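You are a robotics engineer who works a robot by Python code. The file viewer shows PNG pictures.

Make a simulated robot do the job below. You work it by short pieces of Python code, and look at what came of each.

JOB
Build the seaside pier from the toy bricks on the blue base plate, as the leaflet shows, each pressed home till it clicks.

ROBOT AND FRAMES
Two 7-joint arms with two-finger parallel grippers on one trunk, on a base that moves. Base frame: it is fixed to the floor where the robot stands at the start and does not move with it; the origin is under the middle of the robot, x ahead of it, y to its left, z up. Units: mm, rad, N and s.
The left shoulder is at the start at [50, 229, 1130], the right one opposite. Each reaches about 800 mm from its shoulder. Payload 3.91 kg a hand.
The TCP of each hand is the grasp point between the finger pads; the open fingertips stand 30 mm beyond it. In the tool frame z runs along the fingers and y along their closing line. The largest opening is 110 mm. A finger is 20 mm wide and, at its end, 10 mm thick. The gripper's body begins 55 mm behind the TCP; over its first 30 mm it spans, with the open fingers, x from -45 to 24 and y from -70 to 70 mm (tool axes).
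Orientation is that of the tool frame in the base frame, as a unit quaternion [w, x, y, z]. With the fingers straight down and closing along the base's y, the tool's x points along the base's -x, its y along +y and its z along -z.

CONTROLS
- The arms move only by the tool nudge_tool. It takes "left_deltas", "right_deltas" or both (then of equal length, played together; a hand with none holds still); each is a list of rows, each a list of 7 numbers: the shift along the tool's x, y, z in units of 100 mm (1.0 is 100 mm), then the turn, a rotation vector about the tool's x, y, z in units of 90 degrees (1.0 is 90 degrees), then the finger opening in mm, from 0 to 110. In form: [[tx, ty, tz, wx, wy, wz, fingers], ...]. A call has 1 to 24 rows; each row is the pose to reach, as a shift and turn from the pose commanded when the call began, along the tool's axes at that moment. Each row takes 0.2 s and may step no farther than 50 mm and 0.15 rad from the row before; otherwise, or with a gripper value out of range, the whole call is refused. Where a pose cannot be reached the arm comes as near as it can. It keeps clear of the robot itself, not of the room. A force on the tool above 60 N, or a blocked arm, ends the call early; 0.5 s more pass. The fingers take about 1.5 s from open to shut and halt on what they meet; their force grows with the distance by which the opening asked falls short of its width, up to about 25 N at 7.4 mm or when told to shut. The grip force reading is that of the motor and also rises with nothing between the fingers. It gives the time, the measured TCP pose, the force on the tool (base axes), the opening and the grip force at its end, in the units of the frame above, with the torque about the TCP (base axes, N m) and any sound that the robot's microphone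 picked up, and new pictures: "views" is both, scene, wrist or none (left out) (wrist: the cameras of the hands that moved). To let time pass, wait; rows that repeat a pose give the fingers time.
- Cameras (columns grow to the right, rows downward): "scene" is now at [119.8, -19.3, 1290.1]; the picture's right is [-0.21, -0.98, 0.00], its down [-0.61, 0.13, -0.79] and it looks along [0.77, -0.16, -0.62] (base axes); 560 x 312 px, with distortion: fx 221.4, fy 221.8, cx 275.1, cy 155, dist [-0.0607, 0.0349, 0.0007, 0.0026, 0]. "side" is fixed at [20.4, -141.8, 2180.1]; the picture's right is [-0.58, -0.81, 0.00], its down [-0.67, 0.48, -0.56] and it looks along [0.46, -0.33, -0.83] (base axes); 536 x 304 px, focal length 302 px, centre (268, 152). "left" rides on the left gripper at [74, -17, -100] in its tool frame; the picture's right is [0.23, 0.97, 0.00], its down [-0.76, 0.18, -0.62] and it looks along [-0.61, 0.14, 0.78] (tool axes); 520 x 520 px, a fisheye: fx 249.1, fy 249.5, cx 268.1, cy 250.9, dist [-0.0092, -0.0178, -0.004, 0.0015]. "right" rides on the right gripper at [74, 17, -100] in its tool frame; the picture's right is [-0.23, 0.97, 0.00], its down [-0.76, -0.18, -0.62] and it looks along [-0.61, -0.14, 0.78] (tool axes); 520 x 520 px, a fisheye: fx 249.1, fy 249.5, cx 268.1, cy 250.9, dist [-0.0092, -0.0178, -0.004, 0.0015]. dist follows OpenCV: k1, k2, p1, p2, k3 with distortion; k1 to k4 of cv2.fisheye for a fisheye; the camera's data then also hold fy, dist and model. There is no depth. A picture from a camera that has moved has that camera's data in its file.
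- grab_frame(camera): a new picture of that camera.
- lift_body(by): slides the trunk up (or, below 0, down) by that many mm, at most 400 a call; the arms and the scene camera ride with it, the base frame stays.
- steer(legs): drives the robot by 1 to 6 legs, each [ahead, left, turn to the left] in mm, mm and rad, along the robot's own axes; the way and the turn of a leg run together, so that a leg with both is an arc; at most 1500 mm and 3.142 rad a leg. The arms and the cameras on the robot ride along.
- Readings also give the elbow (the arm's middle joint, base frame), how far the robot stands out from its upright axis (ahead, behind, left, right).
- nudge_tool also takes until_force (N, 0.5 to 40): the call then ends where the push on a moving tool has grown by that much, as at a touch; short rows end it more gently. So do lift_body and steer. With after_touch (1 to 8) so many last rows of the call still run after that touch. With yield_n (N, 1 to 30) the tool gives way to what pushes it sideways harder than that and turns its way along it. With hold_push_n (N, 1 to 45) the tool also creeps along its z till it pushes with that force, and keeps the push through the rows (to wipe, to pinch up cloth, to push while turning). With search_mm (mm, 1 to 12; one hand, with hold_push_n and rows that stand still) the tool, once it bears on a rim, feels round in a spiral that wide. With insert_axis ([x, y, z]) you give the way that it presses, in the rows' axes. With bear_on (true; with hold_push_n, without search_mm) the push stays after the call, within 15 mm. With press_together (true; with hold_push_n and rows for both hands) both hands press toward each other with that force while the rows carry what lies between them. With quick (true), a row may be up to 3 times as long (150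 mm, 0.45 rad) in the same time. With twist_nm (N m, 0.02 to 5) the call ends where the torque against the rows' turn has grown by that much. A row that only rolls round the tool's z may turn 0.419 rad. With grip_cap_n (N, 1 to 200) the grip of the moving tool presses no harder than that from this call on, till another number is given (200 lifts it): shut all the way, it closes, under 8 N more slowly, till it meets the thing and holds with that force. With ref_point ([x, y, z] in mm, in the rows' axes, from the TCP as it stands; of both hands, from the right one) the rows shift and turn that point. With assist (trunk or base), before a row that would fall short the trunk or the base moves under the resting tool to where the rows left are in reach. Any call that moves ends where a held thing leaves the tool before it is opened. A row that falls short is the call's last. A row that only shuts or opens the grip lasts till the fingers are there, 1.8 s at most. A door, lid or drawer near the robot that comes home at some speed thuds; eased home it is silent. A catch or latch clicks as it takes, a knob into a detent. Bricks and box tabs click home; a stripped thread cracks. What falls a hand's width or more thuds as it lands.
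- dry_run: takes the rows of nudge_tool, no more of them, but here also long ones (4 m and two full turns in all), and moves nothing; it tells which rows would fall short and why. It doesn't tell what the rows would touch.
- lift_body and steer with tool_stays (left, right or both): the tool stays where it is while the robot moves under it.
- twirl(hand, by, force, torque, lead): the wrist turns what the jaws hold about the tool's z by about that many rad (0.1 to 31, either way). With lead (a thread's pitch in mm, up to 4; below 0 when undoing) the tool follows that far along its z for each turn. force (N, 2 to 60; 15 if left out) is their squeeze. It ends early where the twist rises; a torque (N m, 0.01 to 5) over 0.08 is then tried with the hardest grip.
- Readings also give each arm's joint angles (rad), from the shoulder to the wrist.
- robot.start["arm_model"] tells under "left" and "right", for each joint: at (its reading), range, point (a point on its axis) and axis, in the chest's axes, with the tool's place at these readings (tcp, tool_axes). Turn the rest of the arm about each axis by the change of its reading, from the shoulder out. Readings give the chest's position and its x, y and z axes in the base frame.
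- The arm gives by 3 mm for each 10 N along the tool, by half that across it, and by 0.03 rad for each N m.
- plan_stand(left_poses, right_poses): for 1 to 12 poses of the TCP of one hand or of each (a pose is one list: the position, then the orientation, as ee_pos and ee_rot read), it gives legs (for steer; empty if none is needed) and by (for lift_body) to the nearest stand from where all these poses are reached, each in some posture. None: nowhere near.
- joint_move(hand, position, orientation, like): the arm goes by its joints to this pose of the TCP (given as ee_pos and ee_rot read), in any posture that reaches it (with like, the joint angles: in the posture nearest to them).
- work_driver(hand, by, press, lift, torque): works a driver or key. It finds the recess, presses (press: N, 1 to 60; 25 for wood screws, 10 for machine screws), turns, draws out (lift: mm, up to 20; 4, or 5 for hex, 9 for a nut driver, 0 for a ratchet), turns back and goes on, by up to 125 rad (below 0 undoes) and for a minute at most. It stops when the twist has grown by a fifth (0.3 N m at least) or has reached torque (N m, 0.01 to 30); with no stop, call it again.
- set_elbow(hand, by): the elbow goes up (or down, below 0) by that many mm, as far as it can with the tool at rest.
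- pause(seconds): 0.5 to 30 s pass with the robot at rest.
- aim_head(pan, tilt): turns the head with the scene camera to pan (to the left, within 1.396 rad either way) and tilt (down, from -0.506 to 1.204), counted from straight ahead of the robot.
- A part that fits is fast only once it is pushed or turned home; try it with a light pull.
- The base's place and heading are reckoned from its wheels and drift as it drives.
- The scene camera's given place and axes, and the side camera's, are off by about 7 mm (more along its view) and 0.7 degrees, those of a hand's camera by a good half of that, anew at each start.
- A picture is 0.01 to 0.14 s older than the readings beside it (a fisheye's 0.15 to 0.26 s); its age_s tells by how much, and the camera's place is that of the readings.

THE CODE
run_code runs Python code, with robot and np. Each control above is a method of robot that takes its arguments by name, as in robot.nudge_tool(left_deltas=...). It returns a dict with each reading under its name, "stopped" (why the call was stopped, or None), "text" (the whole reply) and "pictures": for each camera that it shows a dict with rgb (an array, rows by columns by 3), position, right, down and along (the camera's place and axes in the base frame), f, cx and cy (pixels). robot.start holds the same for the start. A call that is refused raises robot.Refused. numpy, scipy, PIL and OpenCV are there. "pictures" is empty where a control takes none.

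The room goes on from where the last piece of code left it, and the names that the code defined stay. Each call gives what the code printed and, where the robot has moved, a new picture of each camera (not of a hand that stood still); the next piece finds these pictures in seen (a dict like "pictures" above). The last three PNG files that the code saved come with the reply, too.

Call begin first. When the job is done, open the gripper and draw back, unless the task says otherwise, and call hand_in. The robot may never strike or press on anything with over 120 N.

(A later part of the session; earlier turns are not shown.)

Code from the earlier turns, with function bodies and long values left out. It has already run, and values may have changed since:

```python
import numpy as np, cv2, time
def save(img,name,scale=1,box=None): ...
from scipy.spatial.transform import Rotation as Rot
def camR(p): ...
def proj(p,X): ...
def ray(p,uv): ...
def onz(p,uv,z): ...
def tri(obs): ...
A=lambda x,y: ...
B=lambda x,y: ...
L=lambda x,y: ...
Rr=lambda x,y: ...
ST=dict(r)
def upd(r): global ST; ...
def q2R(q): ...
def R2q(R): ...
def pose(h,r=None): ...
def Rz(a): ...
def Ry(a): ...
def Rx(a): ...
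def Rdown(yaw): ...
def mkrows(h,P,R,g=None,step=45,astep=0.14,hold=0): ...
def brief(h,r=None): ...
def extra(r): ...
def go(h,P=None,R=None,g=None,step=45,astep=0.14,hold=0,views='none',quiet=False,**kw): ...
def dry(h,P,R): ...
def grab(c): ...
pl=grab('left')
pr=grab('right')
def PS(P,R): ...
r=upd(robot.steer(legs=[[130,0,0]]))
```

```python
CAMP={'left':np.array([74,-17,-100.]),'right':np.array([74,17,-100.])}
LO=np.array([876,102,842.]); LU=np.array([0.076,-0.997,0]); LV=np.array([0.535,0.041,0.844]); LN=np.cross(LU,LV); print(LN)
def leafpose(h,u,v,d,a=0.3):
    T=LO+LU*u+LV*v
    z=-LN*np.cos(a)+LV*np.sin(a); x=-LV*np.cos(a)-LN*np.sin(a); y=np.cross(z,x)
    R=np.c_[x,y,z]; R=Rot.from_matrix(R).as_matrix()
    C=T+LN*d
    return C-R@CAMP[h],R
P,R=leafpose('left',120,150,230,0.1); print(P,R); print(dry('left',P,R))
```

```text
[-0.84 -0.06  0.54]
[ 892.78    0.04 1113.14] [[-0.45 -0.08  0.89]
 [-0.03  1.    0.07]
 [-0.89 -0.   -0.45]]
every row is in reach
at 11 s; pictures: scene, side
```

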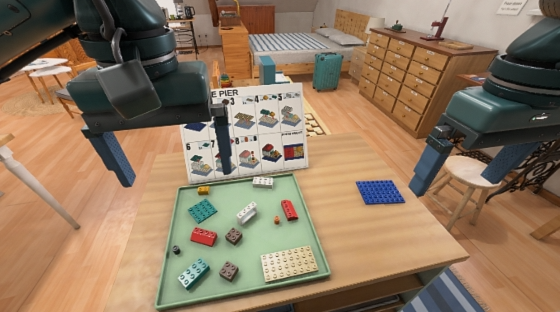

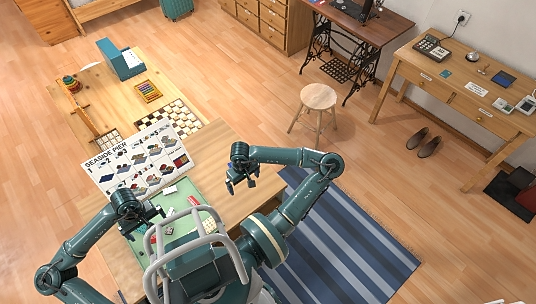

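```python
LP=[]
go('left',P,R); time.sleep(0.4); LP.append(grab('left'))
P,R=leafpose('left',260,120,230,0.1); print(dry('left',P,R)); go('left',P,R); time.sleep(0.4); LP.append(grab('left'))
save(LP[0]['rgb'][::-1,::-1],'a.png',2.5,(0,180,520,520)); save(LP[1]['rgb'][::-1,::-1],'b.png',2.5,(0,180,520,520))
```

```text
left t=12.8 p=[ 891.6    2.2 1113.1] z=[ 0.89  0.07 -0.45] yaw=0.076 F=[0.8 0.4 0.9] w=109.9 gf=0.1 stop=None ["left joints allow a turn about the tool's z of: [1.92, -5.061]", 'stops so far: 1']
every row is in reach
left t=14.2 p=[ 886.6 -142.5 1086.7] z=[ 0.89  0.07 -0.45] yaw=0.081 F=[-0.3  0.3 -0.5] w=109.9 gf=0.0 stop=None ["left joints allow a turn about the tool's z of: [1.745, -4.712]", 'stops so far: 1']
at 14 s; pictures: scene, left, side, a.png, b.png
```

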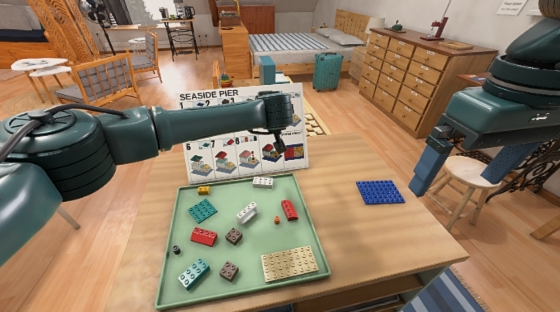

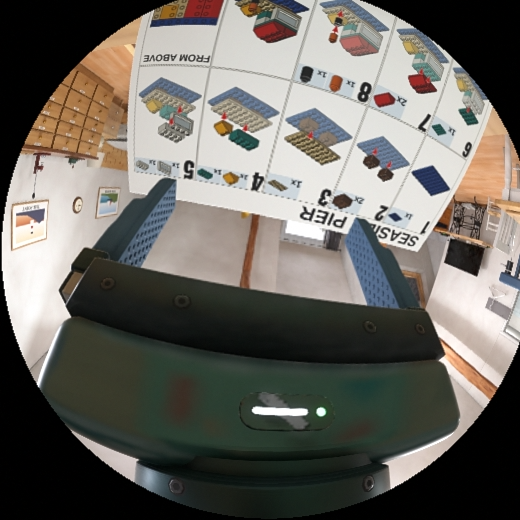

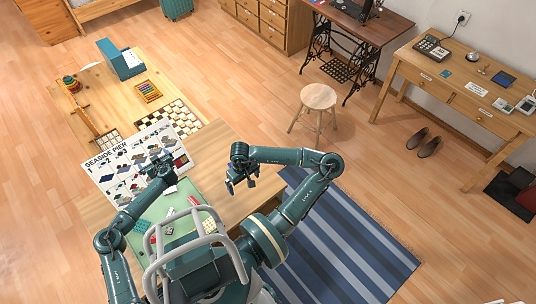

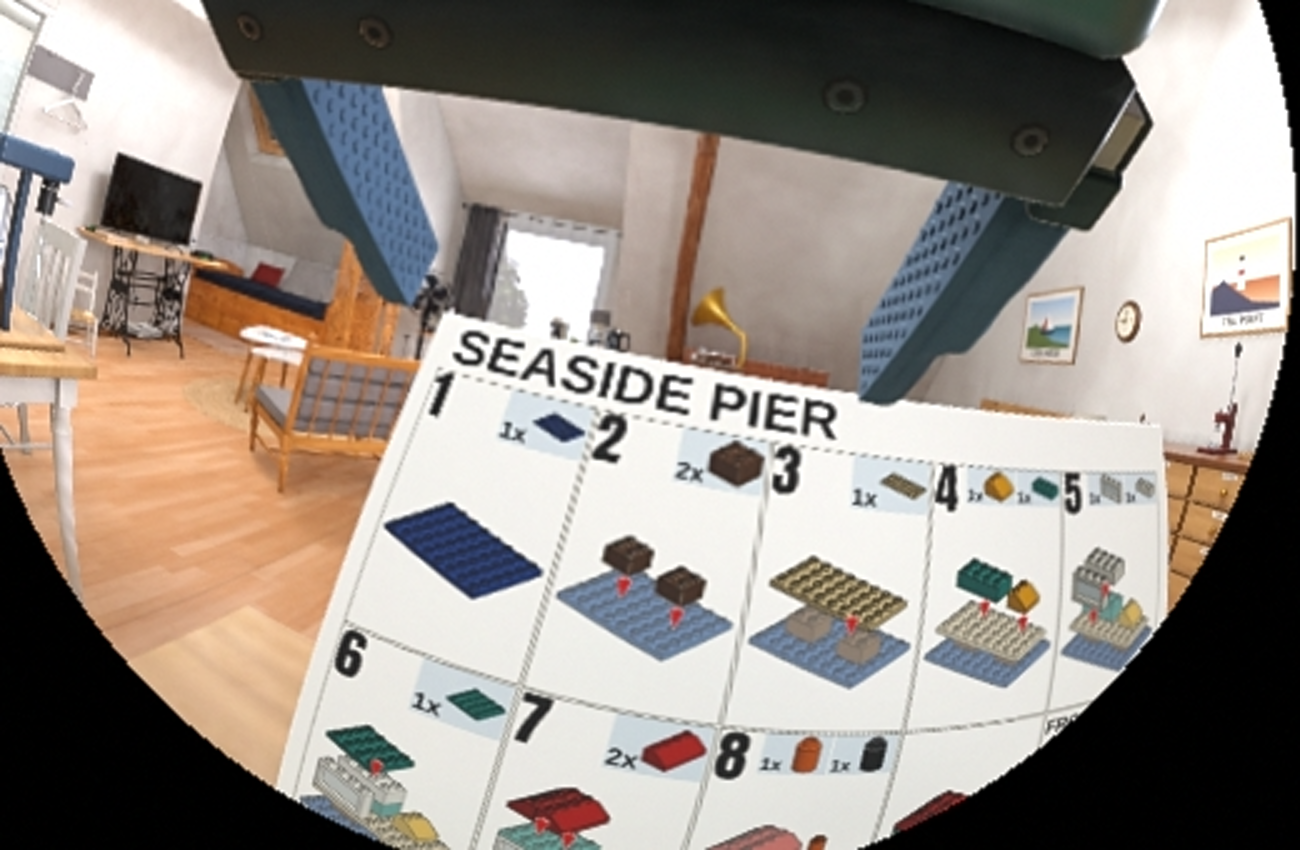

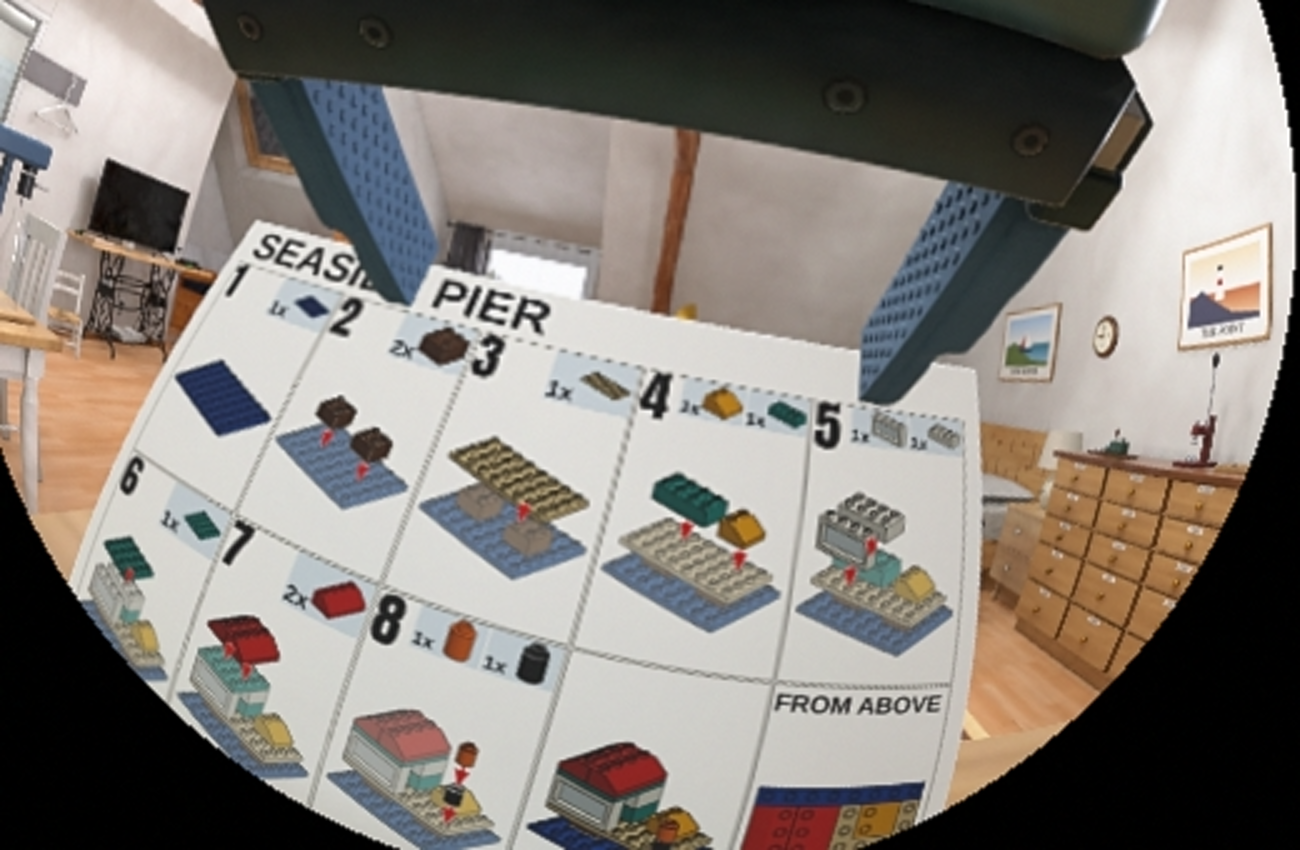

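```python
F=lambda x,y:(519-((x+.5)/2.5-.5),519-(180+(y+.5)/2.5-.5))
pts=[]
for n,a,b in [('TL',(441,312),(256,220)),('TR',(1161,425),(977,370)),('6 corner',(345,622),(138,455)),('7c',(521,687),(236,516)),('8c',(720,725),(380,582)),('9c',(904,733),(570,646)),('10c',(1046,712),(777,681)),('3t',(771,444),(475,334)),('4t',(937,464),(645,372)),('5t',(1063,471),(816,398))]:
    X,e=tri([(LP[0],F(*a)),(LP[1],F(*b))]); pts.append(X); print(n,X,e,(X-LO)@np.c_[LU,LV,LN])
pts=np.array(pts); c=pts.mean(0); u,sv,vt=np.linalg.svd(pts-c); print(vt,sv)
```

```text
TL [1039.64  116.25 1086.52] [array([ 0.8, -1.7]), array([-0.7,  1.3])] [ -1.77 294.51  -7.42]
TR [1103.01 -304.2  1086.98] [array([ 0.5, -1.2]), array([-0.6,  1.3])] [422.23 311.56 -33.53]
6 corner [969.87 101.88 947.37] [array([ 2.5, -3.8]), array([-2.2,  2.8])] [  7.26 139.15 -22.45]
7c [975.67  25.37 948.33] [array([ 2.3, -4.3]), array([-2.3,  3.3])] [ 83.97 139.93 -21.9 ]
8c [985.23 -51.19 948.09] [array([ 1.7, -3.9]), array([-2.1,  3.5])] [161.03 141.7  -25.17]
9c [ 997.18 -131.6   944.16] [array([ 1.2, -3.2]), array([-1.7,  3.3])] [242.11 141.48 -32.17]
10c [1014.52 -217.46  939.02] [array([ 1. , -2.9]), array([-1.4,  3.4])] [329.03 142.9  -44.01]
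3t [1044.11  -45.37 1058.87] [array([ 1.2, -3. ]), array([-1.2,  2.6])] [159.71 266.94 -15.65]
4t [1058.29 -127.53 1058.93] [array([ 1. , -2.6]), array([-1.1,  2.5])] [242.7  271.2  -22.29]
5t [1073.97 -210.44 1059.93] [array([ 0.6, -1.3]), array([-0.6,  1.4])] [326.55 277.04 -29.62]
[[-0.22  0.96 -0.14]
 [-0.43 -0.23 -0.87]
 [-0.87 -0.13  0.47]] [431.46 217.81   8.15]
at 14 s; pictures: none, as the robot has not moved
```

```python
r=upd(robot.pause(seconds=1)); print(brief('left'))
p2=grab('left')
for p in LP+[p2]: print(p['position'],p['along'].round(4).tolist(),p['right'].round(4).tolist(),p['age_s'])
g=lambda p:cv2.cvtColor(p['rgb'],cv2.COLOR_RGB2GRAY).astype(np.float32)
print(cv2.phaseCorrelate(g(LP[1])[20:180,180:400],g(p2)[20:180,180:400]))
sift=cv2.SIFT_create()
def feats(p,sc=2):
    im=cv2.resize(cv2.cvtColor(p['rgb'],cv2.COLOR_RGB2GRAY),None,fx=sc,fy=sc,interpolation=cv2.INTER_CUBIC)
    k,d=sift.detectAndCompute(im,None); return (np.array([x.pt for x in k])+.5)/sc-.5,d
def match(a,b,ratio=0.7):
    m=cv2.BFMatcher().knnMatch(a[1],b[1],k=2); m=[x for x,y in m if x.distance<ratio*y.distance]
    return a[0][[x.queryIdx for x in m]],b[0][[x.trainIdx for x in m]]
u0,u1=match(feats(LP[0]),feats(p2))
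for a,b in list(zip(u0,u1))[::4]:
    if np.linalg.norm(a-b)>1:
        X,e=tri([(LP[0],a),(p2,b)]); print(a,b,X,e)
```

```text
.64 1079.62] [array([1820. ,  847.6]), array([647.9, 280.6])]
[176.47 142.83] [323.33  75.74] [ 908.71  -96.11 1027.25] [array([-39.1, -71.1]), array([30.1, 83.4])]
[178.87  90.63] [309.99 135.07] [1019.63  -95.67  990.  ] [array([ 1.2, -3.3]), array([-1.5,  3.1])]
[181.11  89.81] [312.78 134.89] [1018.15  -93.15  989.34] [array([ 1.3, -3.3]), array([-1.5,  3.2])]
[187.34 105.85] [234.14 113.64] [1510.52 -192.87  832.58] [array([ 0.9, -2.9]), array([-1.,  3.])]
[191.67 174.62] [199.41  58.93] [ 666.33  -77.93 1114.74] [array([-1326.1,  1387.8]), array([382.2, 467.5])]
[194.65  97.88] [326.43 146.3 ] [1016.99  -75.89  997.53] [array([ 1.3, -3.4]), array([-1.5,  3.1])]
[196.4 172.2] [311.24 213.53] [1059.46  -60.6  1072.6 ] [array([ 0.8, -2.2]), array([-0.9,  2. ])]
[199.16 151.69] [318.56 196.04] [1047.26  -60.97 1050.12] [array([ 1. , -2.4]), array([-1. ,  2.2])]
[201.04  46.57] [338.98  94.21] [991.78 -82.69 944.72] [array([ 1.6, -4.1]), array([-2.1,  3.9])]
[201.61 163.58] [317.6  206.52] [1054.75  -56.22 1062.29] [array([ 0.9, -2.2]), array([-0.9,  2. ])]
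[206.6   60.27] [341.35 109.45] [1000.67  -73.6   956.89] [array([ 1.6, -4.1]), array([-2. ,  3.8])]
[208.69 106.52] [337.29 156.83] [1020.27  -59.53 1004.15] [array([ 1.3, -3.2]), array([-1.4,  2.9])]
[211.56  33.46] [296.02 182.48] [ 916.35  -90.85 1023.14] [array([-61.6,  37.9]), array([ 59.5, -25.5])]
[214.32 159.49] [331.33 204.4 ] [1046.53  -42.46 1056.08] [array([ 1. , -2.4]), array([-1. ,  2.2])]
[217.11   4.49] [324.63 159.38] [ 901.94  -84.87 1007.37] [array([-54.7,  37.6]), array([ 53. , -23.8])]
[218.85  87.61] [349.52 140.88] [1009.46  -53.62  984.81] [array([ 1.4, -3.4]), array([-1.6,  3. ])]
[221.87  43.19] [358.94  96.34] [986.5  -62.57 940.32] [array([ 1.8, -4.2]), array([-2.2,  3.9])]
[225.84 169.3 ] [338.8  213.65] [1050.    -27.81 1064.5 ] [array([ 0.9, -2.2]), array([-0.9,  1.9])]
[231.99  38.97] [368.87  94.74] [981.59 -53.86 935.85] [array([ 1.8, -4.3]), array([-2.3,  3.9])]
[236.86 149.16] [352.8  197.48] [1036.52  -20.79 1041.63] [array([ 1.1, -2.7]), array([-1.1,  2.3])]
[239.28  49.4 ] [373.39 107.67] [985.95 -43.86 945.88] [array([ 1.7, -4. ]), array([-2.1,  3.5])]
[243.79 150.1 ] [401.28  99.94] [ 888.75  -51.65 1028.1 ] [array([-40.3, -89.1]), array([20.7, 80.8])]
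[246.24 105.06] [369.8 161.1] [1011.58  -22.39  998.08] [array([ 1.4, -3.3]), array([-1.5,  2.8])]
[251.23  30.8 ] [340.38 192.81] [ 905.28  -63.38 1025.62] [array([-64.4,  38.1]), array([ 54.8, -20.9])]
[254.34  32.9 ] [388.19  93.74] [974.16 -34.75 927.27] [array([ 2. , -4.4]), array([-2.4,  3.8])]
[259.36 102.88] [380.52 161.75] [1006.95  -10.54  994.77] [array([ 1.3, -3. ]), array([-1.4,  2.5])]
[264.68  34.45] [396.23  97.65] [972.61 -24.82 927.64] [array([ 2. , -4.4]), array([-2.4,  3.7])]
[270.03 105.88] [374.57 151.29] [1050.74    5.42  973.71] [array([ 2., -5.]), array([-2.2,  4.3])]
[274.19 159.69] [380.24 208.88] [1031.46   19.96 1045.33] [array([ 1.1, -2.5]), array([-1. ,  2.1])]
[277.81 169.39] [381.45 216.38] [1034.07   26.46 1054.17] [array([ 1.1, -2.7]), array([-1.1,  2.2])]
[281.02  20.6 ] [258.4   38.56] [ 491.07 -101.67 1312.42] [array([-166. ,  821.7]), array([101. , 659.5])]
[287.7    4.82] [417.45  71.21] [950.23 -13.87 891.55] [array([ 2.4, -4.7]), array([-2.8,  3.9])]
[290.71 193.4 ] [385.59 234.83] [1043.76   48.43 1076.13] [array([ 1. , -2.5]), array([-0.9,  2. ])]
[294.28 101.41] [348.89 136.57] [1267.55   72.9   873.16] [array([-1.8,  2.5]), array([ 1.8, -2.2])]
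[295.64 127.98] [271.52 145.5 ] [ 328.68 -181.89 1206.25] [array([-884.4, 1762.9]), array([ 201.2, 1405.2])]
[297.14  57.13] [416.65 125.73] [975.79  10.84 945.16] [array([ 2. , -3.9]), array([-2.1,  3.1])]
[302.29  96.92] [406.04 176.08] [989.97  23.16 993.75] [array([-3.7,  5.2]), array([ 3.4, -3.8])]
[305.69  84.76] [417.12 152.95] [986.22  26.33 970.82] [array([ 1.3, -2.5]), array([-1.3,  1.9])]
[309.53 189.21] [399.74 232.76] [1035.75   66.53 1067.54] [array([ 0.9, -2.1]), array([-0.8,  1.7])]
[311.52  41.92] [429.46 112.97] [963.96  18.89 926.74] [array([ 2.3, -4.4]), array([-2.5,  3.5])]
[316.36 253.79] [323.76 247.  ] [3024.31  931.08 1434.33] [array([-2.6, -4.9]), array([2.4, 4.8])]
[319.14 194.56] [322.62 214.07] [1571.08  232.04 1049.4 ] [array([-16.7,   2.3]), array([15.6, -1.8])]
[324.37 199.69] [408.35 240.47] [1035.19   86.53 1074.77] [array([ 1. , -2.2]), array([-0.9,  1.8])]
[333.91 257.46] [340.24 250.64] [2744.95  978.16 1395.19] [array([-3.4, -5.2]), array([3.3, 5.1])]
[336.48 196.92] [417.   238.05] [1030.99   98.93 1068.13] [array([ 1.1, -2.4]), array([-1. ,  1.9])]
[344.89  75.32] [342.5   95.29] [1214.9    86.98  799.93] [array([-32.5,  -6.4]), array([29.4,  8.1])]
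[345.42 175.68] [427.59 222.79] [1015.67   97.42 1043.72] [array([ 1.4, -2.8]), array([-1.2,  2.1])]
[349.32  57.75] [350.4   82.82] [1246.5   110.41  728.78] [array([-27.4,  -2.5]), array([25.2,  4. ])]
[373.9  495.96] [375.88 494.97] [1138.41 1168.93 2844.87] [array([-4.8,  2.6]), array([ 4.6, -2.6])]
[386.26  33.02] [185.89 131.22] [ 696.95 -107.43 1124.61] [array([-784.9,  509.1]), array([314.3, 434.7])]
[393.91 221.17] [ 46.9  197.92] [ 686.61  -98.51 1078.52] [array([-1672.4,  -254.3]), array([629.8, 265.5])]
[397.14  40.66] [73.64 80.54] [ 695.74  -76.16 1134.54] [array([-707.5,  828.7]), array([442.6, 441.8])]
[405.63 274.31] [401.8  267.37] [-1995.39 -2827.08   576.87] [array([-1340.6,  -215.9]), array([-1434.9,  -190.6])]
[441.89 264.57] [446.88 261.63] [2798.34 2631.58 1260.21] [array([-0.2, -2.8]), array([0.2, 2.7])]
[445.83 243.71] [451.86 241.09] [2470.26 2173.05 1006.7 ] [array([-0.2, -3.4]), array([0.2, 3.3])]
[451.52 231.25] [457.48 229.1 ] [2551.03 2340.17  850.29] [array([-0.1, -3.3]), array([0. , 3.2])]
[454.95 230.27] [461.32 227.98] [2257.94 2000.42  864.19] [array([-0.2, -3.9]), array([0.2, 3.7])]
[459.85 211.1 ] [466.33 209.49] [2347.35 2154.56  645.72] [array([-0. , -3.7]), array([-0. ,  3.6])]
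[463.39 210.37] [470.27 208.5 ] [2051.33 1792.38  702.8 ] [array([-0.3, -4.6]), array([0.3, 4.4])]
[466.04 205.2 ] [473.05 204.38] [2240.4  2110.74  588.24] [array([ 0.3, -3.6]), array([-0.3,  3.4])]
[467.11 385.  ] [469.84 380.59] [1397.42 1736.28 1932.71] [array([-1.3, -1.4]), array([1.2, 1.3])]
[470.65 376.94] [473.52 373.16] [1523.73 2074.13 2010.79] [array([-0.7, -1.4]), array([0.6, 1.3])]
[472.69 239.31] [478.35 238.18] [2449.17 2724.9   851.43] [array([ 0.6, -2.6]), array([-0.5,  2.5])]
[474.35 222.76] [480.57 221.73] [2221.17 2312.34  713.24] [array([ 0.4, -3.3]), array([-0.4,  3.2])]
[476.83 273.24] [481.61 271.59] [2407.19 2999.74 1227.31] [array([ 0.6, -2.2]), array([-0.6,  2.1])]
[480.42 250.62] [485.4  249.98] [2774.84 3616.94  918.75] [array([ 0.9, -1.7]), array([-0.9,  1.7])]
[481.63 403.73] [483.68 400.71] [1303.31 2375.32 2285.74] [array([-0.4, -0.4]), array([0.4, 0.3])]
[483.74 308.99] [487.23 306.83] [2511.56 3892.89 1745.63] [array([ 0.6, -1.7]), array([-0.6,  1.6])]
[485.39 399.09] [487.32 396.11] [1319.54 2480.77 2272.39] [array([-0.3, -0.5]), array([0.3, 0.5])]
[486.5  301.71] [490.14 299.86] [2609.9  4130.8  1656.65] [array([ 0.8, -1.6]), array([-0.7,  1.5])]
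[489.64 398.99] [491.71 396.01] [1251.93 2396.99 2203.13] [array([-0.2, -0.5]), array([0.2, 0.4])]
[492.94 267.4 ] [502.03 273.24] [1309.94 1145.   1096.34] [array([ 1.1, -1.4]), array([-1. ,  1.2])]
[497.7  260.17] [506.82 266.86] [1280.06 1119.67 1057.91] [array([ 1.2, -1.4]), array([-1.1,  1.3])]
[501.7  313.41] [503.31 311.63] [  221.91 -1685.55   841.49] [array([-669.6, -179.7]), array([-686.1, -176.3])]
[503.44 329.88] [505.47 328.5 ] [-1657.4  -8110.62  -535.76] [array([-653.5, -217.8]), array([-658.4, -216.7])]
[505.87 335.31] [510.96 173.48] [ 744.8  -178.54 1067.53] [array([-615.1, -210.8]), array([-2307.2,  2266.4])]
[510.46 254.12] [252.74 251.78] [ 720.95 -172.92 1081.36] [array([-685.5,  -93. ]), array([ 138.7, 1321.3])]
[515.94 286.21] [253.91 285.51] [ 730.22 -174.65 1072.69] [array([-660. , -151.2]), array([ 138.5, 2164.6])]
at 15 s; pictures: scene, side
```

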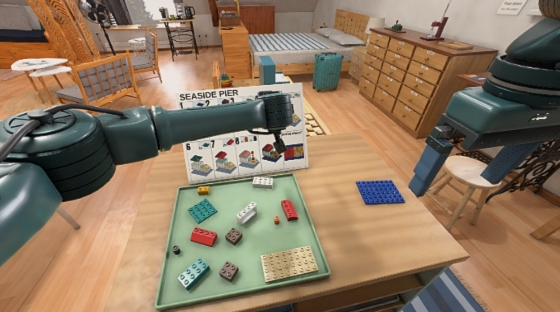

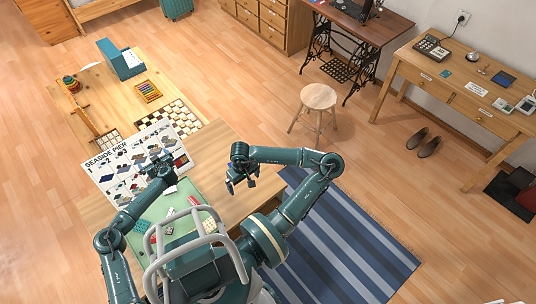

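```python
for p in LP+[p2]: print(p['position'],p['along'].round(4).tolist(),p['right'].round(4).tolist(),p['age_s'])
print(cv2.phaseCorrelate(g(LP[1])[20:180,180:400],g(p2)[20:180,180:400]))
def extra(r):
    keys=('time_s','left_','right_','trunk travel','robot x','stands out','chest ','head pan','stops so far','left joints allow','right joints allow')
    return [l for l in r['text'].split('\n') if l.strip() and not l.startswith(keys)]
P,R=leafpose('left',120,150,230,0.1); go('left',P,R)
ps=[]
for i in range(3):
    ps.append(grab('left')); r=upd(robot.pause(seconds=0.5)); print(brief('left'),ST['chest position'])
for p in ps: print(p['position'],p['along'].round(4).tolist(),p['right'].round(4).tolist(),p['age_s'],cv2.phaseCorrelate(g(LP[0])[20:180,180:400],g(p)[20:180,180:400]),cv2.phaseCorrelate(g(LP[0])[150:260,420:500],g(p)[150:260,420:500]))
```

```text
[ 771.2  -25.6 1095.7] [0.9587, 0.2164, 0.1848] [-0.1785, 0.9631, -0.2018] 0.251
[ 766.4 -169.9 1066.4] [0.9567, 0.217, 0.1941] [-0.1766, 0.9625, -0.2059] 0.24
[ 766.4 -170.2 1066.4] [0.9568, 0.2163, 0.1944] [-0.1758, 0.9626, -0.2064] 0.244
((0.3969364297135911, -0.46491898864643133), 1.0115005510118273)
left t=16.5 p=[ 892.5    0.3 1115.5] z=[ 0.89  0.06 -0.45] yaw=0.076 F=[-0.7  0.3 -0.1] w=109.9 gf=0.2 stop=None []
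left t=17.0 p=[ 892.7    0.2 1115.7] z=[ 0.89  0.06 -0.45] yaw=0.080 F=[-0.2  0.8 -0.5] w=109.9 gf=0.2 stop=None [226.9, -103.9, 1207.6]
left t=17.5 p=[ 892.7    0.2 1115.6] z=[ 0.89  0.06 -0.45] yaw=0.080 F=[-0.2 -0.3 -0.3] w=109.9 gf=0.1 stop=None [226.9, -103.9, 1207.6]
left t=18.0 p=[ 892.7    0.1 1115.5] z=[ 0.89  0.06 -0.45] yaw=0.080 F=[ 0.8 -0.4  0.3] w=109.9 gf=0.0 stop=None [226.9, -103.8, 1207.6]
[ 772.8  -27.3 1095.4] [0.9576, 0.2134, 0.1935] [-0.1735, 0.9636, -0.2036] 0.232 ((13.91155632199893, -5.062494342272174), 0.178085080464681) ((4.023002383936074, -4.8098267231546), 0.5687633636593818)
[ 771.5  -27.6 1094.2] [0.9571, 0.2148, 0.1945] [-0.1744, 0.963, -0.2054] 0.244 ((3.9227809040367276, -7.026397216010878), 0.2699748356077406) ((3.7232937717838084, -4.828370993729493), 0.5773497706651688)
[ 771.5  -27.6 1094.1] [0.9571, 0.2149, 0.1944] [-0.1745, 0.963, -0.2054] 0.256 ((3.904713162263036, -6.967688854110364), 0.2566099881066216) ((3.507901880287129, -4.979089458371206), 0.5928652509053548)
at 18 s; pictures: scene, left, side
```

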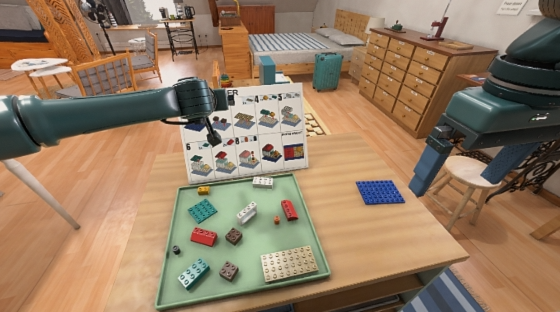

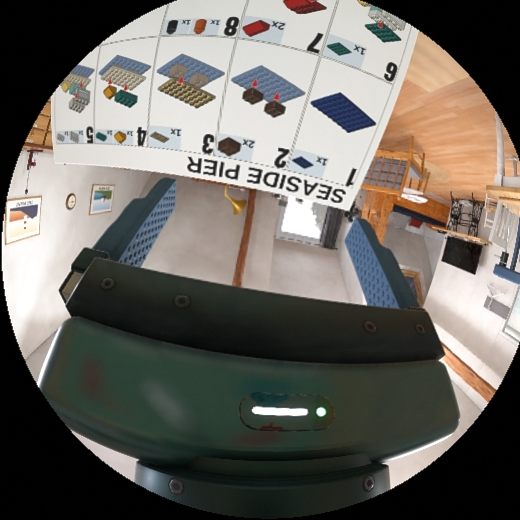

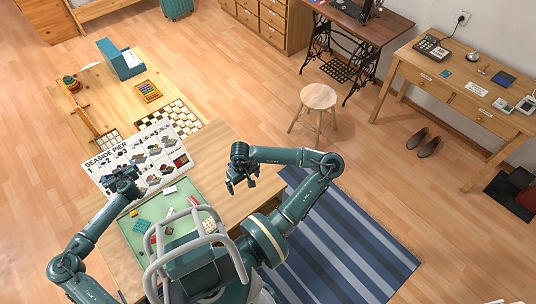

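```python
def look(c,t=0.8):
    if t: upd(robot.pause(seconds=t))
    p=grab(c)
    if c in('left','right'): p['tcp']=pose(c); p['w']=ST[c+'_grip_width']
    p['cam']=c
    return p
LP=[ps[-1],p2]
u0,u1=match(feats(LP[0]),feats(LP[1]))
X=[];E=[]
for a,b in zip(u0,u1):
    if np.linalg.norm(a-b)>40:
        x,e=tri([(LP[0],a),(LP[1],b)])
        if np.abs(e).max()<2 and abs((x-LO)@LN)<50: X.append(x);E.append(e[0])
X=np.array(X); print(len(X),np.mean(E,0),np.std(E,0))
Xg=X
for it in range(4):
    c=Xg.mean(0); u,sv,vt=np.linalg.svd(Xg-c); d=(X-c)@vt[2]; Xg=X[np.abs(d)<max(1.5,2*np.std((Xg-c)@vt[2]))]
print(c,vt[2],len(Xg),np.std((Xg-c)@vt[2]),(c-LO)@LN)
LN=vt[2]*np.sign(vt[2][2]); LU=np.cross([0,0,1],LN); LU/=np.linalg.norm(LU); LV=np.cross(LN,LU)
LO=LO-LN*((LO-c)@LN); print(LO,LU,LV,LN)
def ortho(p,O,U,V,ur,vr,res=6,interp=cv2.INTER_CUBIC):
    us=np.arange(ur[0],ur[1],1/res); vs=np.arange(vr[1],vr[0],-1/res)
    uu,vv=np.meshgrid(us,vs); X=O+uu.reshape(-1,1)*U+vv.reshape(-1,1)*V
    uv=proj(p,X).astype(np.float32).reshape(len(vs),len(us),2)
    return cv2.remap(p['rgb'],uv[...,0],uv[...,1],interp)
save(ortho(LP[0],LO,LU,LV,(-20,430),(-10,310),3),'a.png'); save(ortho(LP[1],LO,LU,LV,(-20,430),(-10,310),3),'b.png')
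```

```text
163 [-0.33  0.6 ] [0.1  0.18]
[1021.38  -80.82 1011.49] [ 0.86  0.08 -0.5 ] 140 0.628851648921949 -19.673494393739826
[897.72 104.09 829.38] [ 0.1 -1.   0. ] [0.5  0.05 0.87] [-0.86 -0.08  0.5 ]
at 18 s; pictures: a.png, b.png
```

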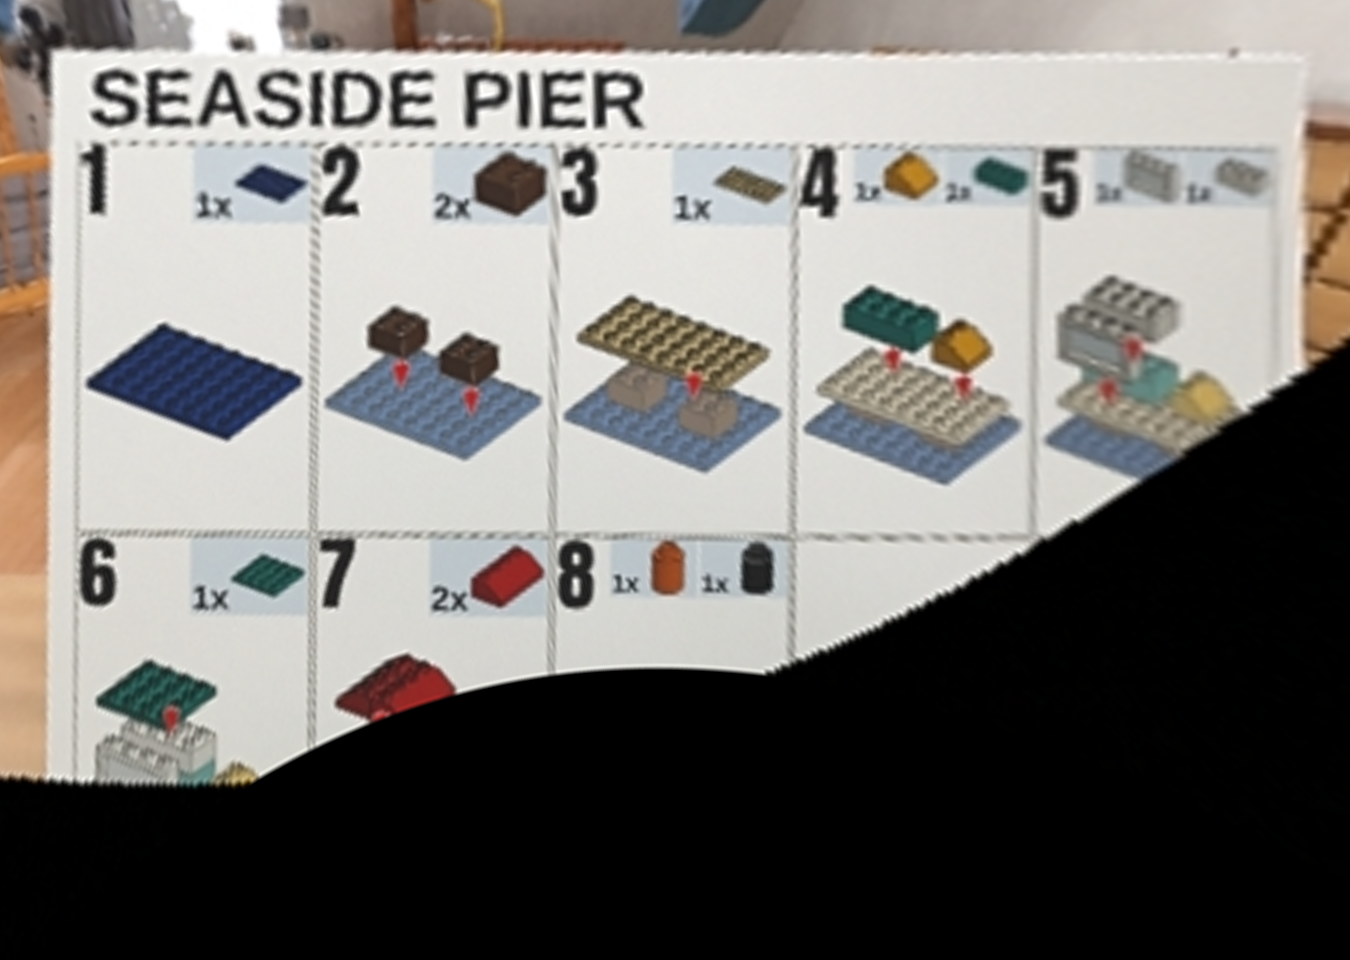

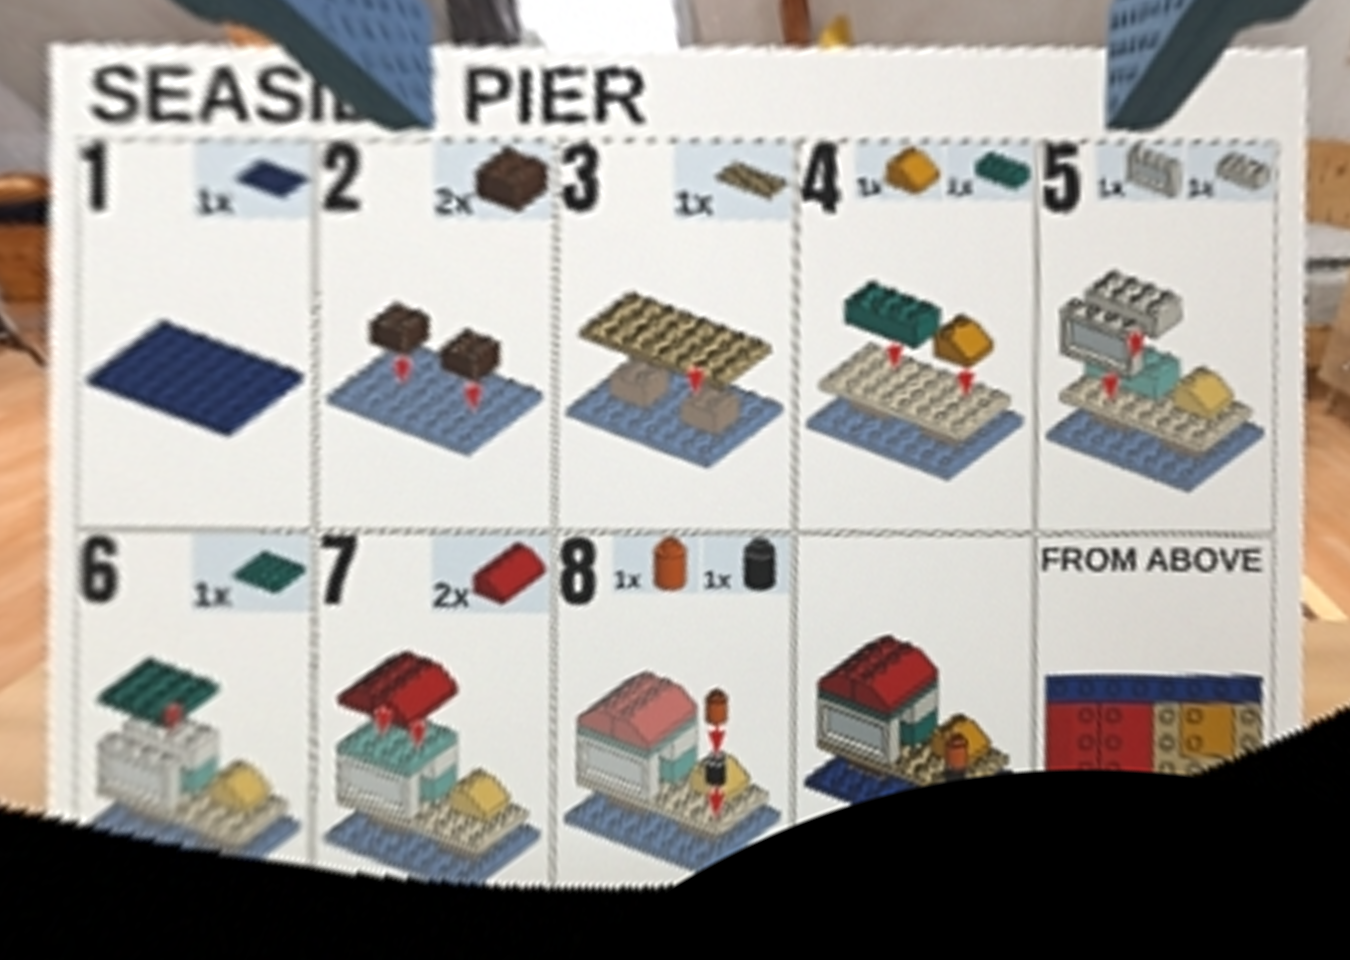

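```python
PAN={}
def shoot(h,key,u,v,d,a):
    P,R=leafpose(h,u,v,d,a)
    t=dry(h,P,R)
    if 'every row' not in t: print(key,t); return
    go(h,P,R,quiet=True); PAN.setdefault(key,[]).append(look(h)); print(key,brief(h))
for k,u in [(2,125),(3,205)]:
    shoot('left',k,u,150,128,0.35)
for k,u in [(8,205),(7,125),(6,50)]:
    shoot('left',k,u,48,145,0.15)
def pan(k,p,res=12):
    col=(k-1)%5; v=(145,225) if k<=5 else (10,100)
    return ortho(p,LO,LU,LV,(3+80*col,88+80*col),v,res)
save(np.hstack([pan(2,PAN[2][0],10),pan(3,PAN[3][0],10)]),'a.png')
save(np.hstack([pan(6,PAN[6][0],10),pan(7,PAN[7][0],10)]),'b.png')
save(pan(8,PAN[8][0]),'c.png')
```

```text
2 left t=19.8 p=[ 983.     3.7 1077.3] z=[ 0.98  0.1  -0.18] yaw=0.073 F=[0.6 0.  0.6] w=109.9 gf=0.1 stop=None
3 left t=21.4 p=[ 990.1  -76.  1079.5] z=[ 0.98  0.1  -0.18] yaw=0.073 F=[0.2 0.7 0.3] w=109.9 gf=0.1 stop=None
8 left t=23.3 p=[935.3 -80.9 975.2] z=[ 0.93  0.09 -0.36] yaw=0.106 F=[ 0.2 -0.3  0.3] w=109.9 gf=0.0 stop=None
7 left t=24.9 p=[925.7  -2.1 975.7] z=[ 0.93  0.09 -0.37] yaw=0.100 F=[0.4 0.3 0.1] w=109.9 gf=0.0 stop=None
6 left t=26.6 p=[921.   71.3 975.6] z=[ 0.93  0.09 -0.37] yaw=0.102 F=[-0.2 -0.3 -0.6] w=109.9 gf=0.0 stop=None
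at 27 s; pictures: scene, left, side, a.png, b.png, c.png
```

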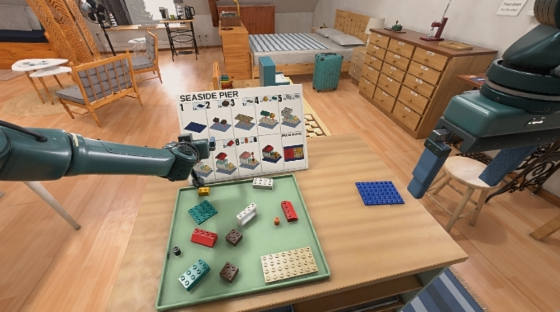

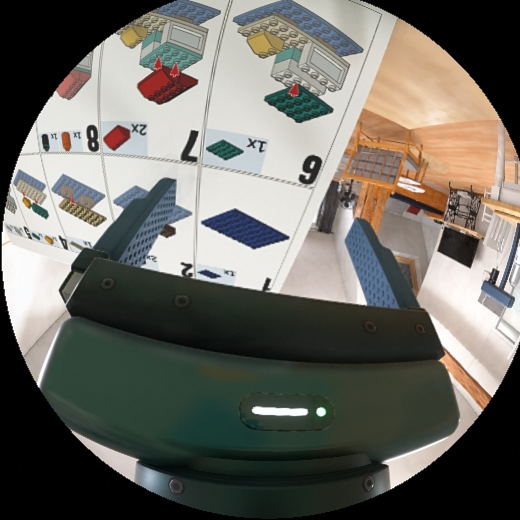

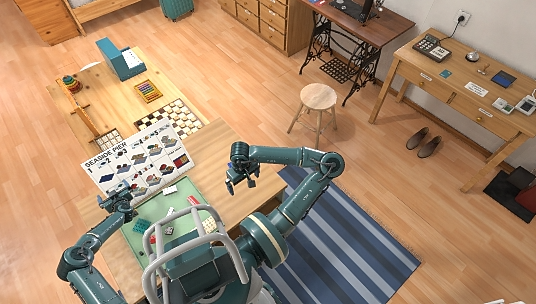

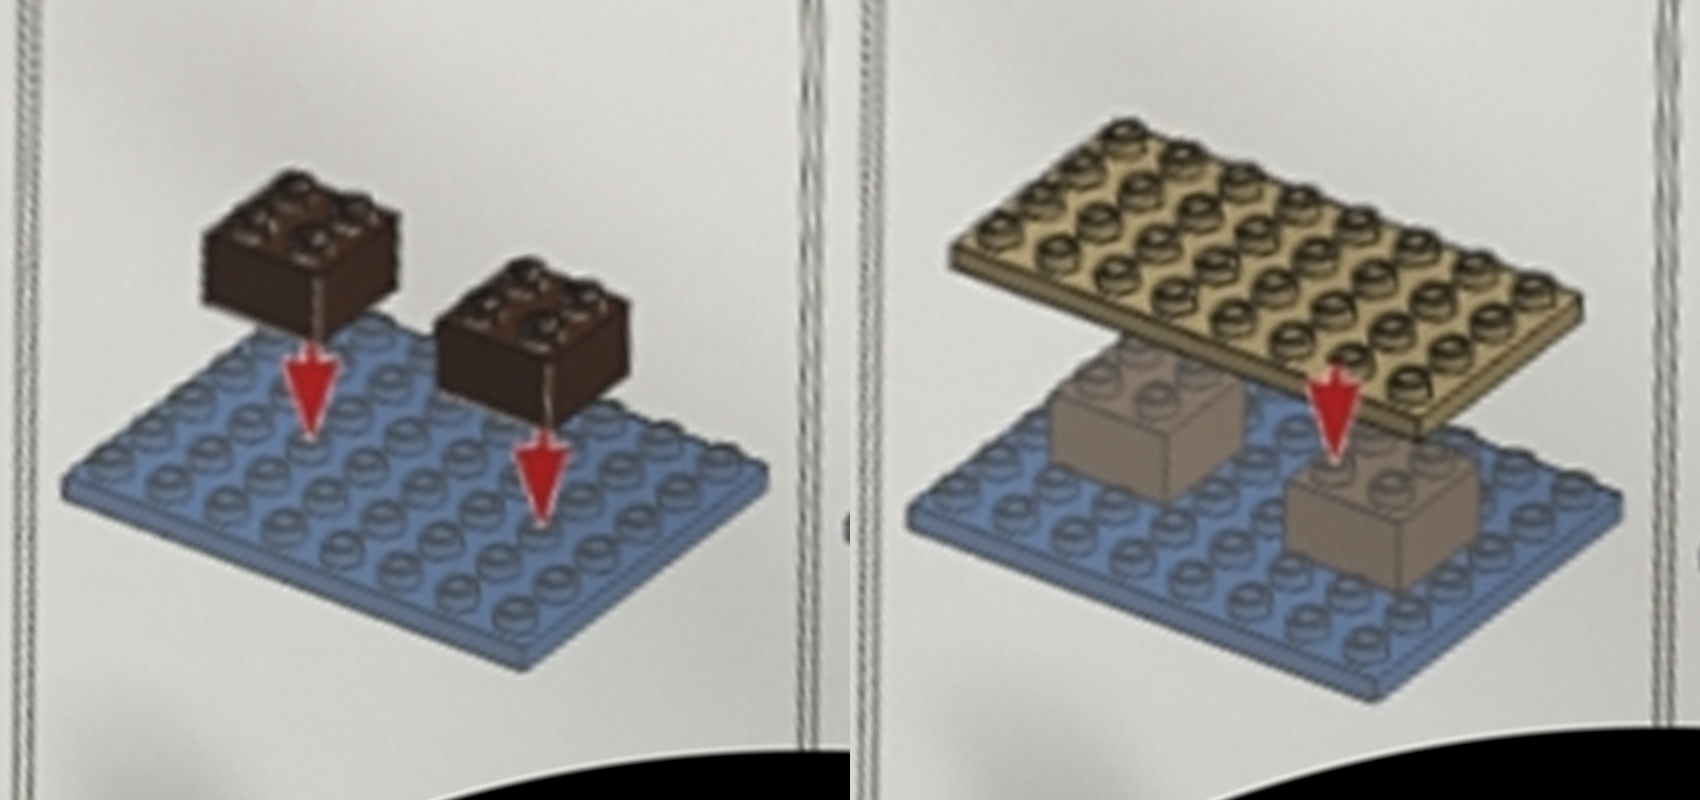

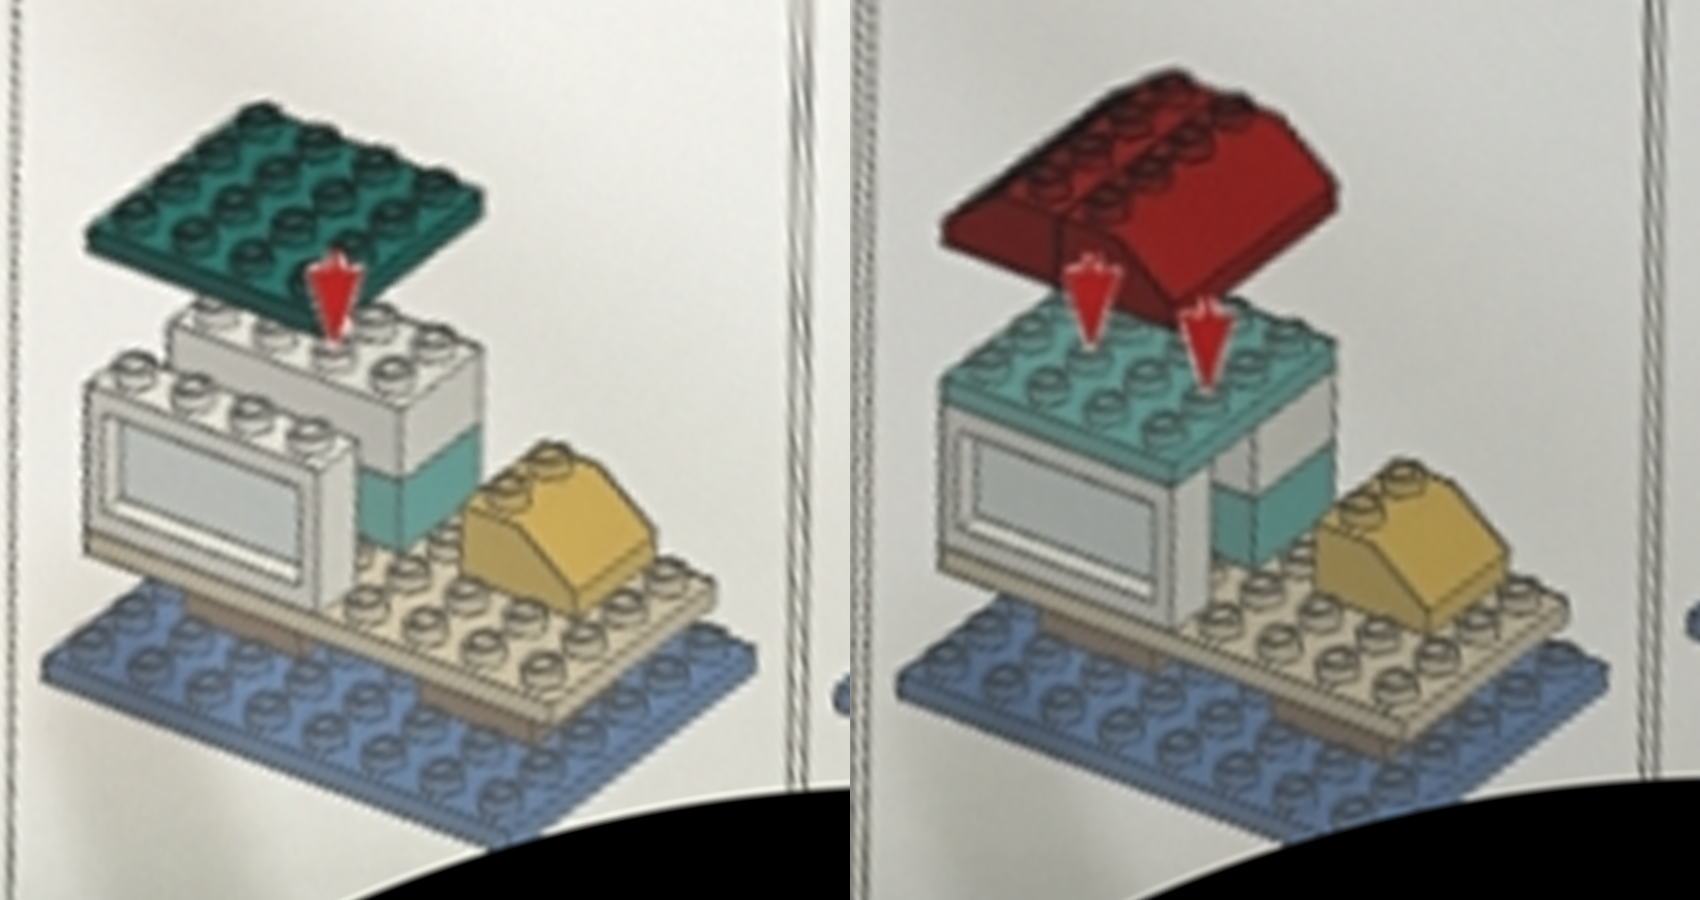

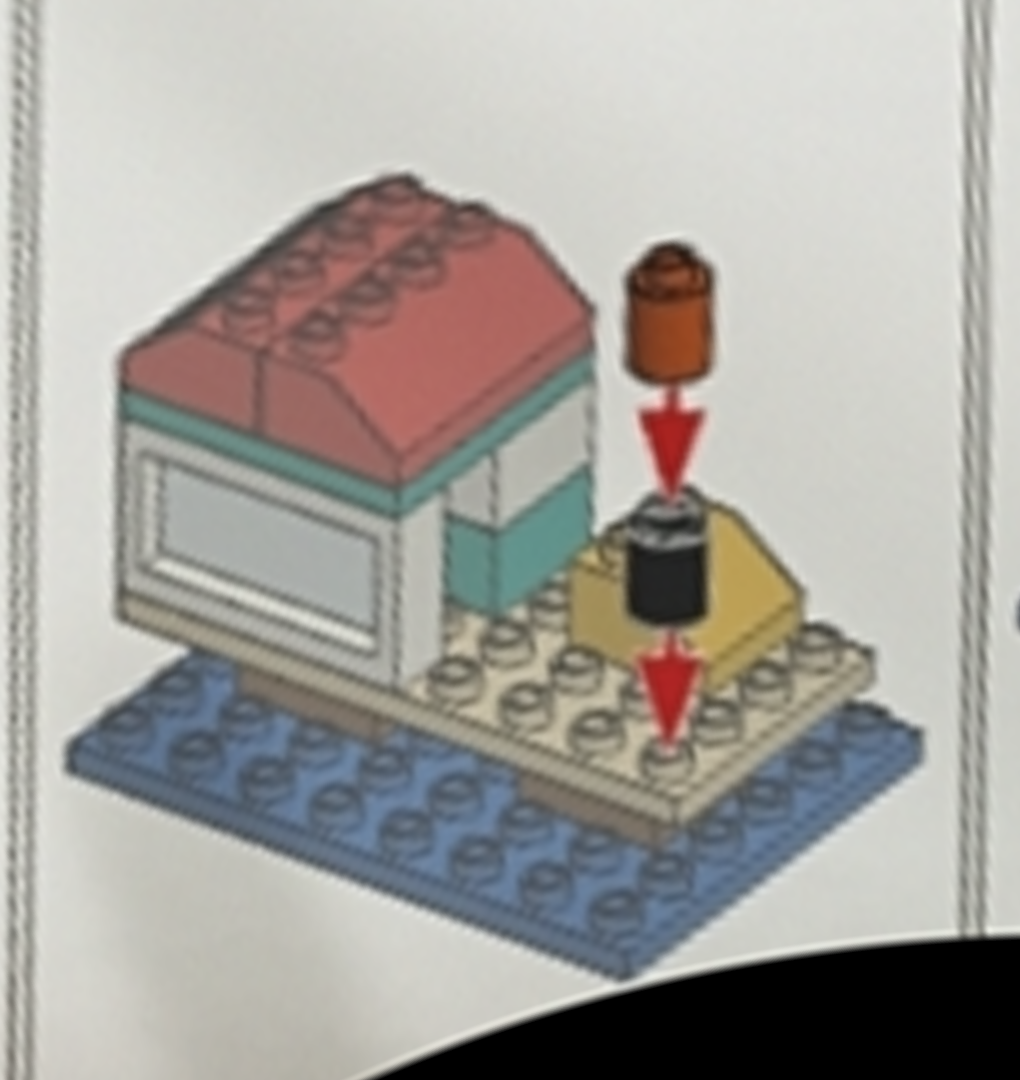

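```python
P,R=leafpose('left',20,130,260,0.15); go('left',P,R)
print(dry('left',[640,200,1130],Rdown(0.08))); go('left',[640,200,1130],Rdown(0.08))
P,R=leafpose('right',365,150,230,0.1); t=dry('right',P,R); print(t)
if 'every row' in t:
    go('right',P,R)
    for k,u in [(5,365),(4,285)]: shoot('right',k,u,150,130,0.35)
    for k,u in [(9,285),(10,360)]: shoot('right',k,u,48,147,0.15)
    save(np.hstack([pan(4,PAN[4][0],10),pan(5,PAN[5][0],10)]),'a.png')
    save(np.hstack([pan(9,PAN[9][0],10),pan(10,PAN[10][0],10)]),'b.png')
```

```text
left t=27.9 p=[ 858.7   99.7 1104.1] z=[ 0.93  0.09 -0.37] yaw=0.102 F=[0.6 0.4 0.7] w=109.9 gf=0.1 stop=None []
every row is in reach
left t=30.3 p=[ 642.3  201.  1131.1] z=[ 0.01  0.   -1.  ] yaw=0.076 F=[-0.2  0.1 -0.3] w=109.9 gf=0.1 stop=None []
every row is in reach
right t=32.8 p=[ 930.7 -276.7 1100.2] z=[ 0.91  0.09 -0.42] yaw=0.103 F=[-1.3  1.   0.9] w=109.9 gf=0.0 stop=None []
5 right hand would fall short: row 1 (row 1: joint 1, 2 at its end (1 is at the shoulder); short by 75.0 mm and 0.227 rad; another posture of the arm reaches the last pose; with assist the robot looks for a place from which the rows are in reach)
4 right hand would fall short: row 1 (row 1: joint 1, 2 at its end (1 is at the shoulder); short by 109.0 mm and 0.244 rad; another posture of the arm reaches the last pose; with assist the robot looks for a place from which the rows are in reach)
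9 right hand would fall short: row 1 (row 1: joint 1, 2 at its end (1 is at the shoulder); short by 143.0 mm and 0.052 rad; another posture of the arm reaches the last pose; with assist the robot looks for a place from which the rows are in reach)
10 right hand would fall short: row 1 (row 1: joint 1, 2 at its end (1 is at the shoulder); short by 116.0 mm and 0.052 rad; another posture of the arm reaches the last pose; with assist the robot looks for a place from which the rows are in reach)
Traceback (most recent call last):
  File "code16", line 9, in <module>
    save(np.hstack([pan(4,PAN[4][0],10),pan(5,PAN[5][0],10)]),'a.png')
                          ~~~^^^
KeyError: 4
at 33 s; pictures: scene, right, left, side
```

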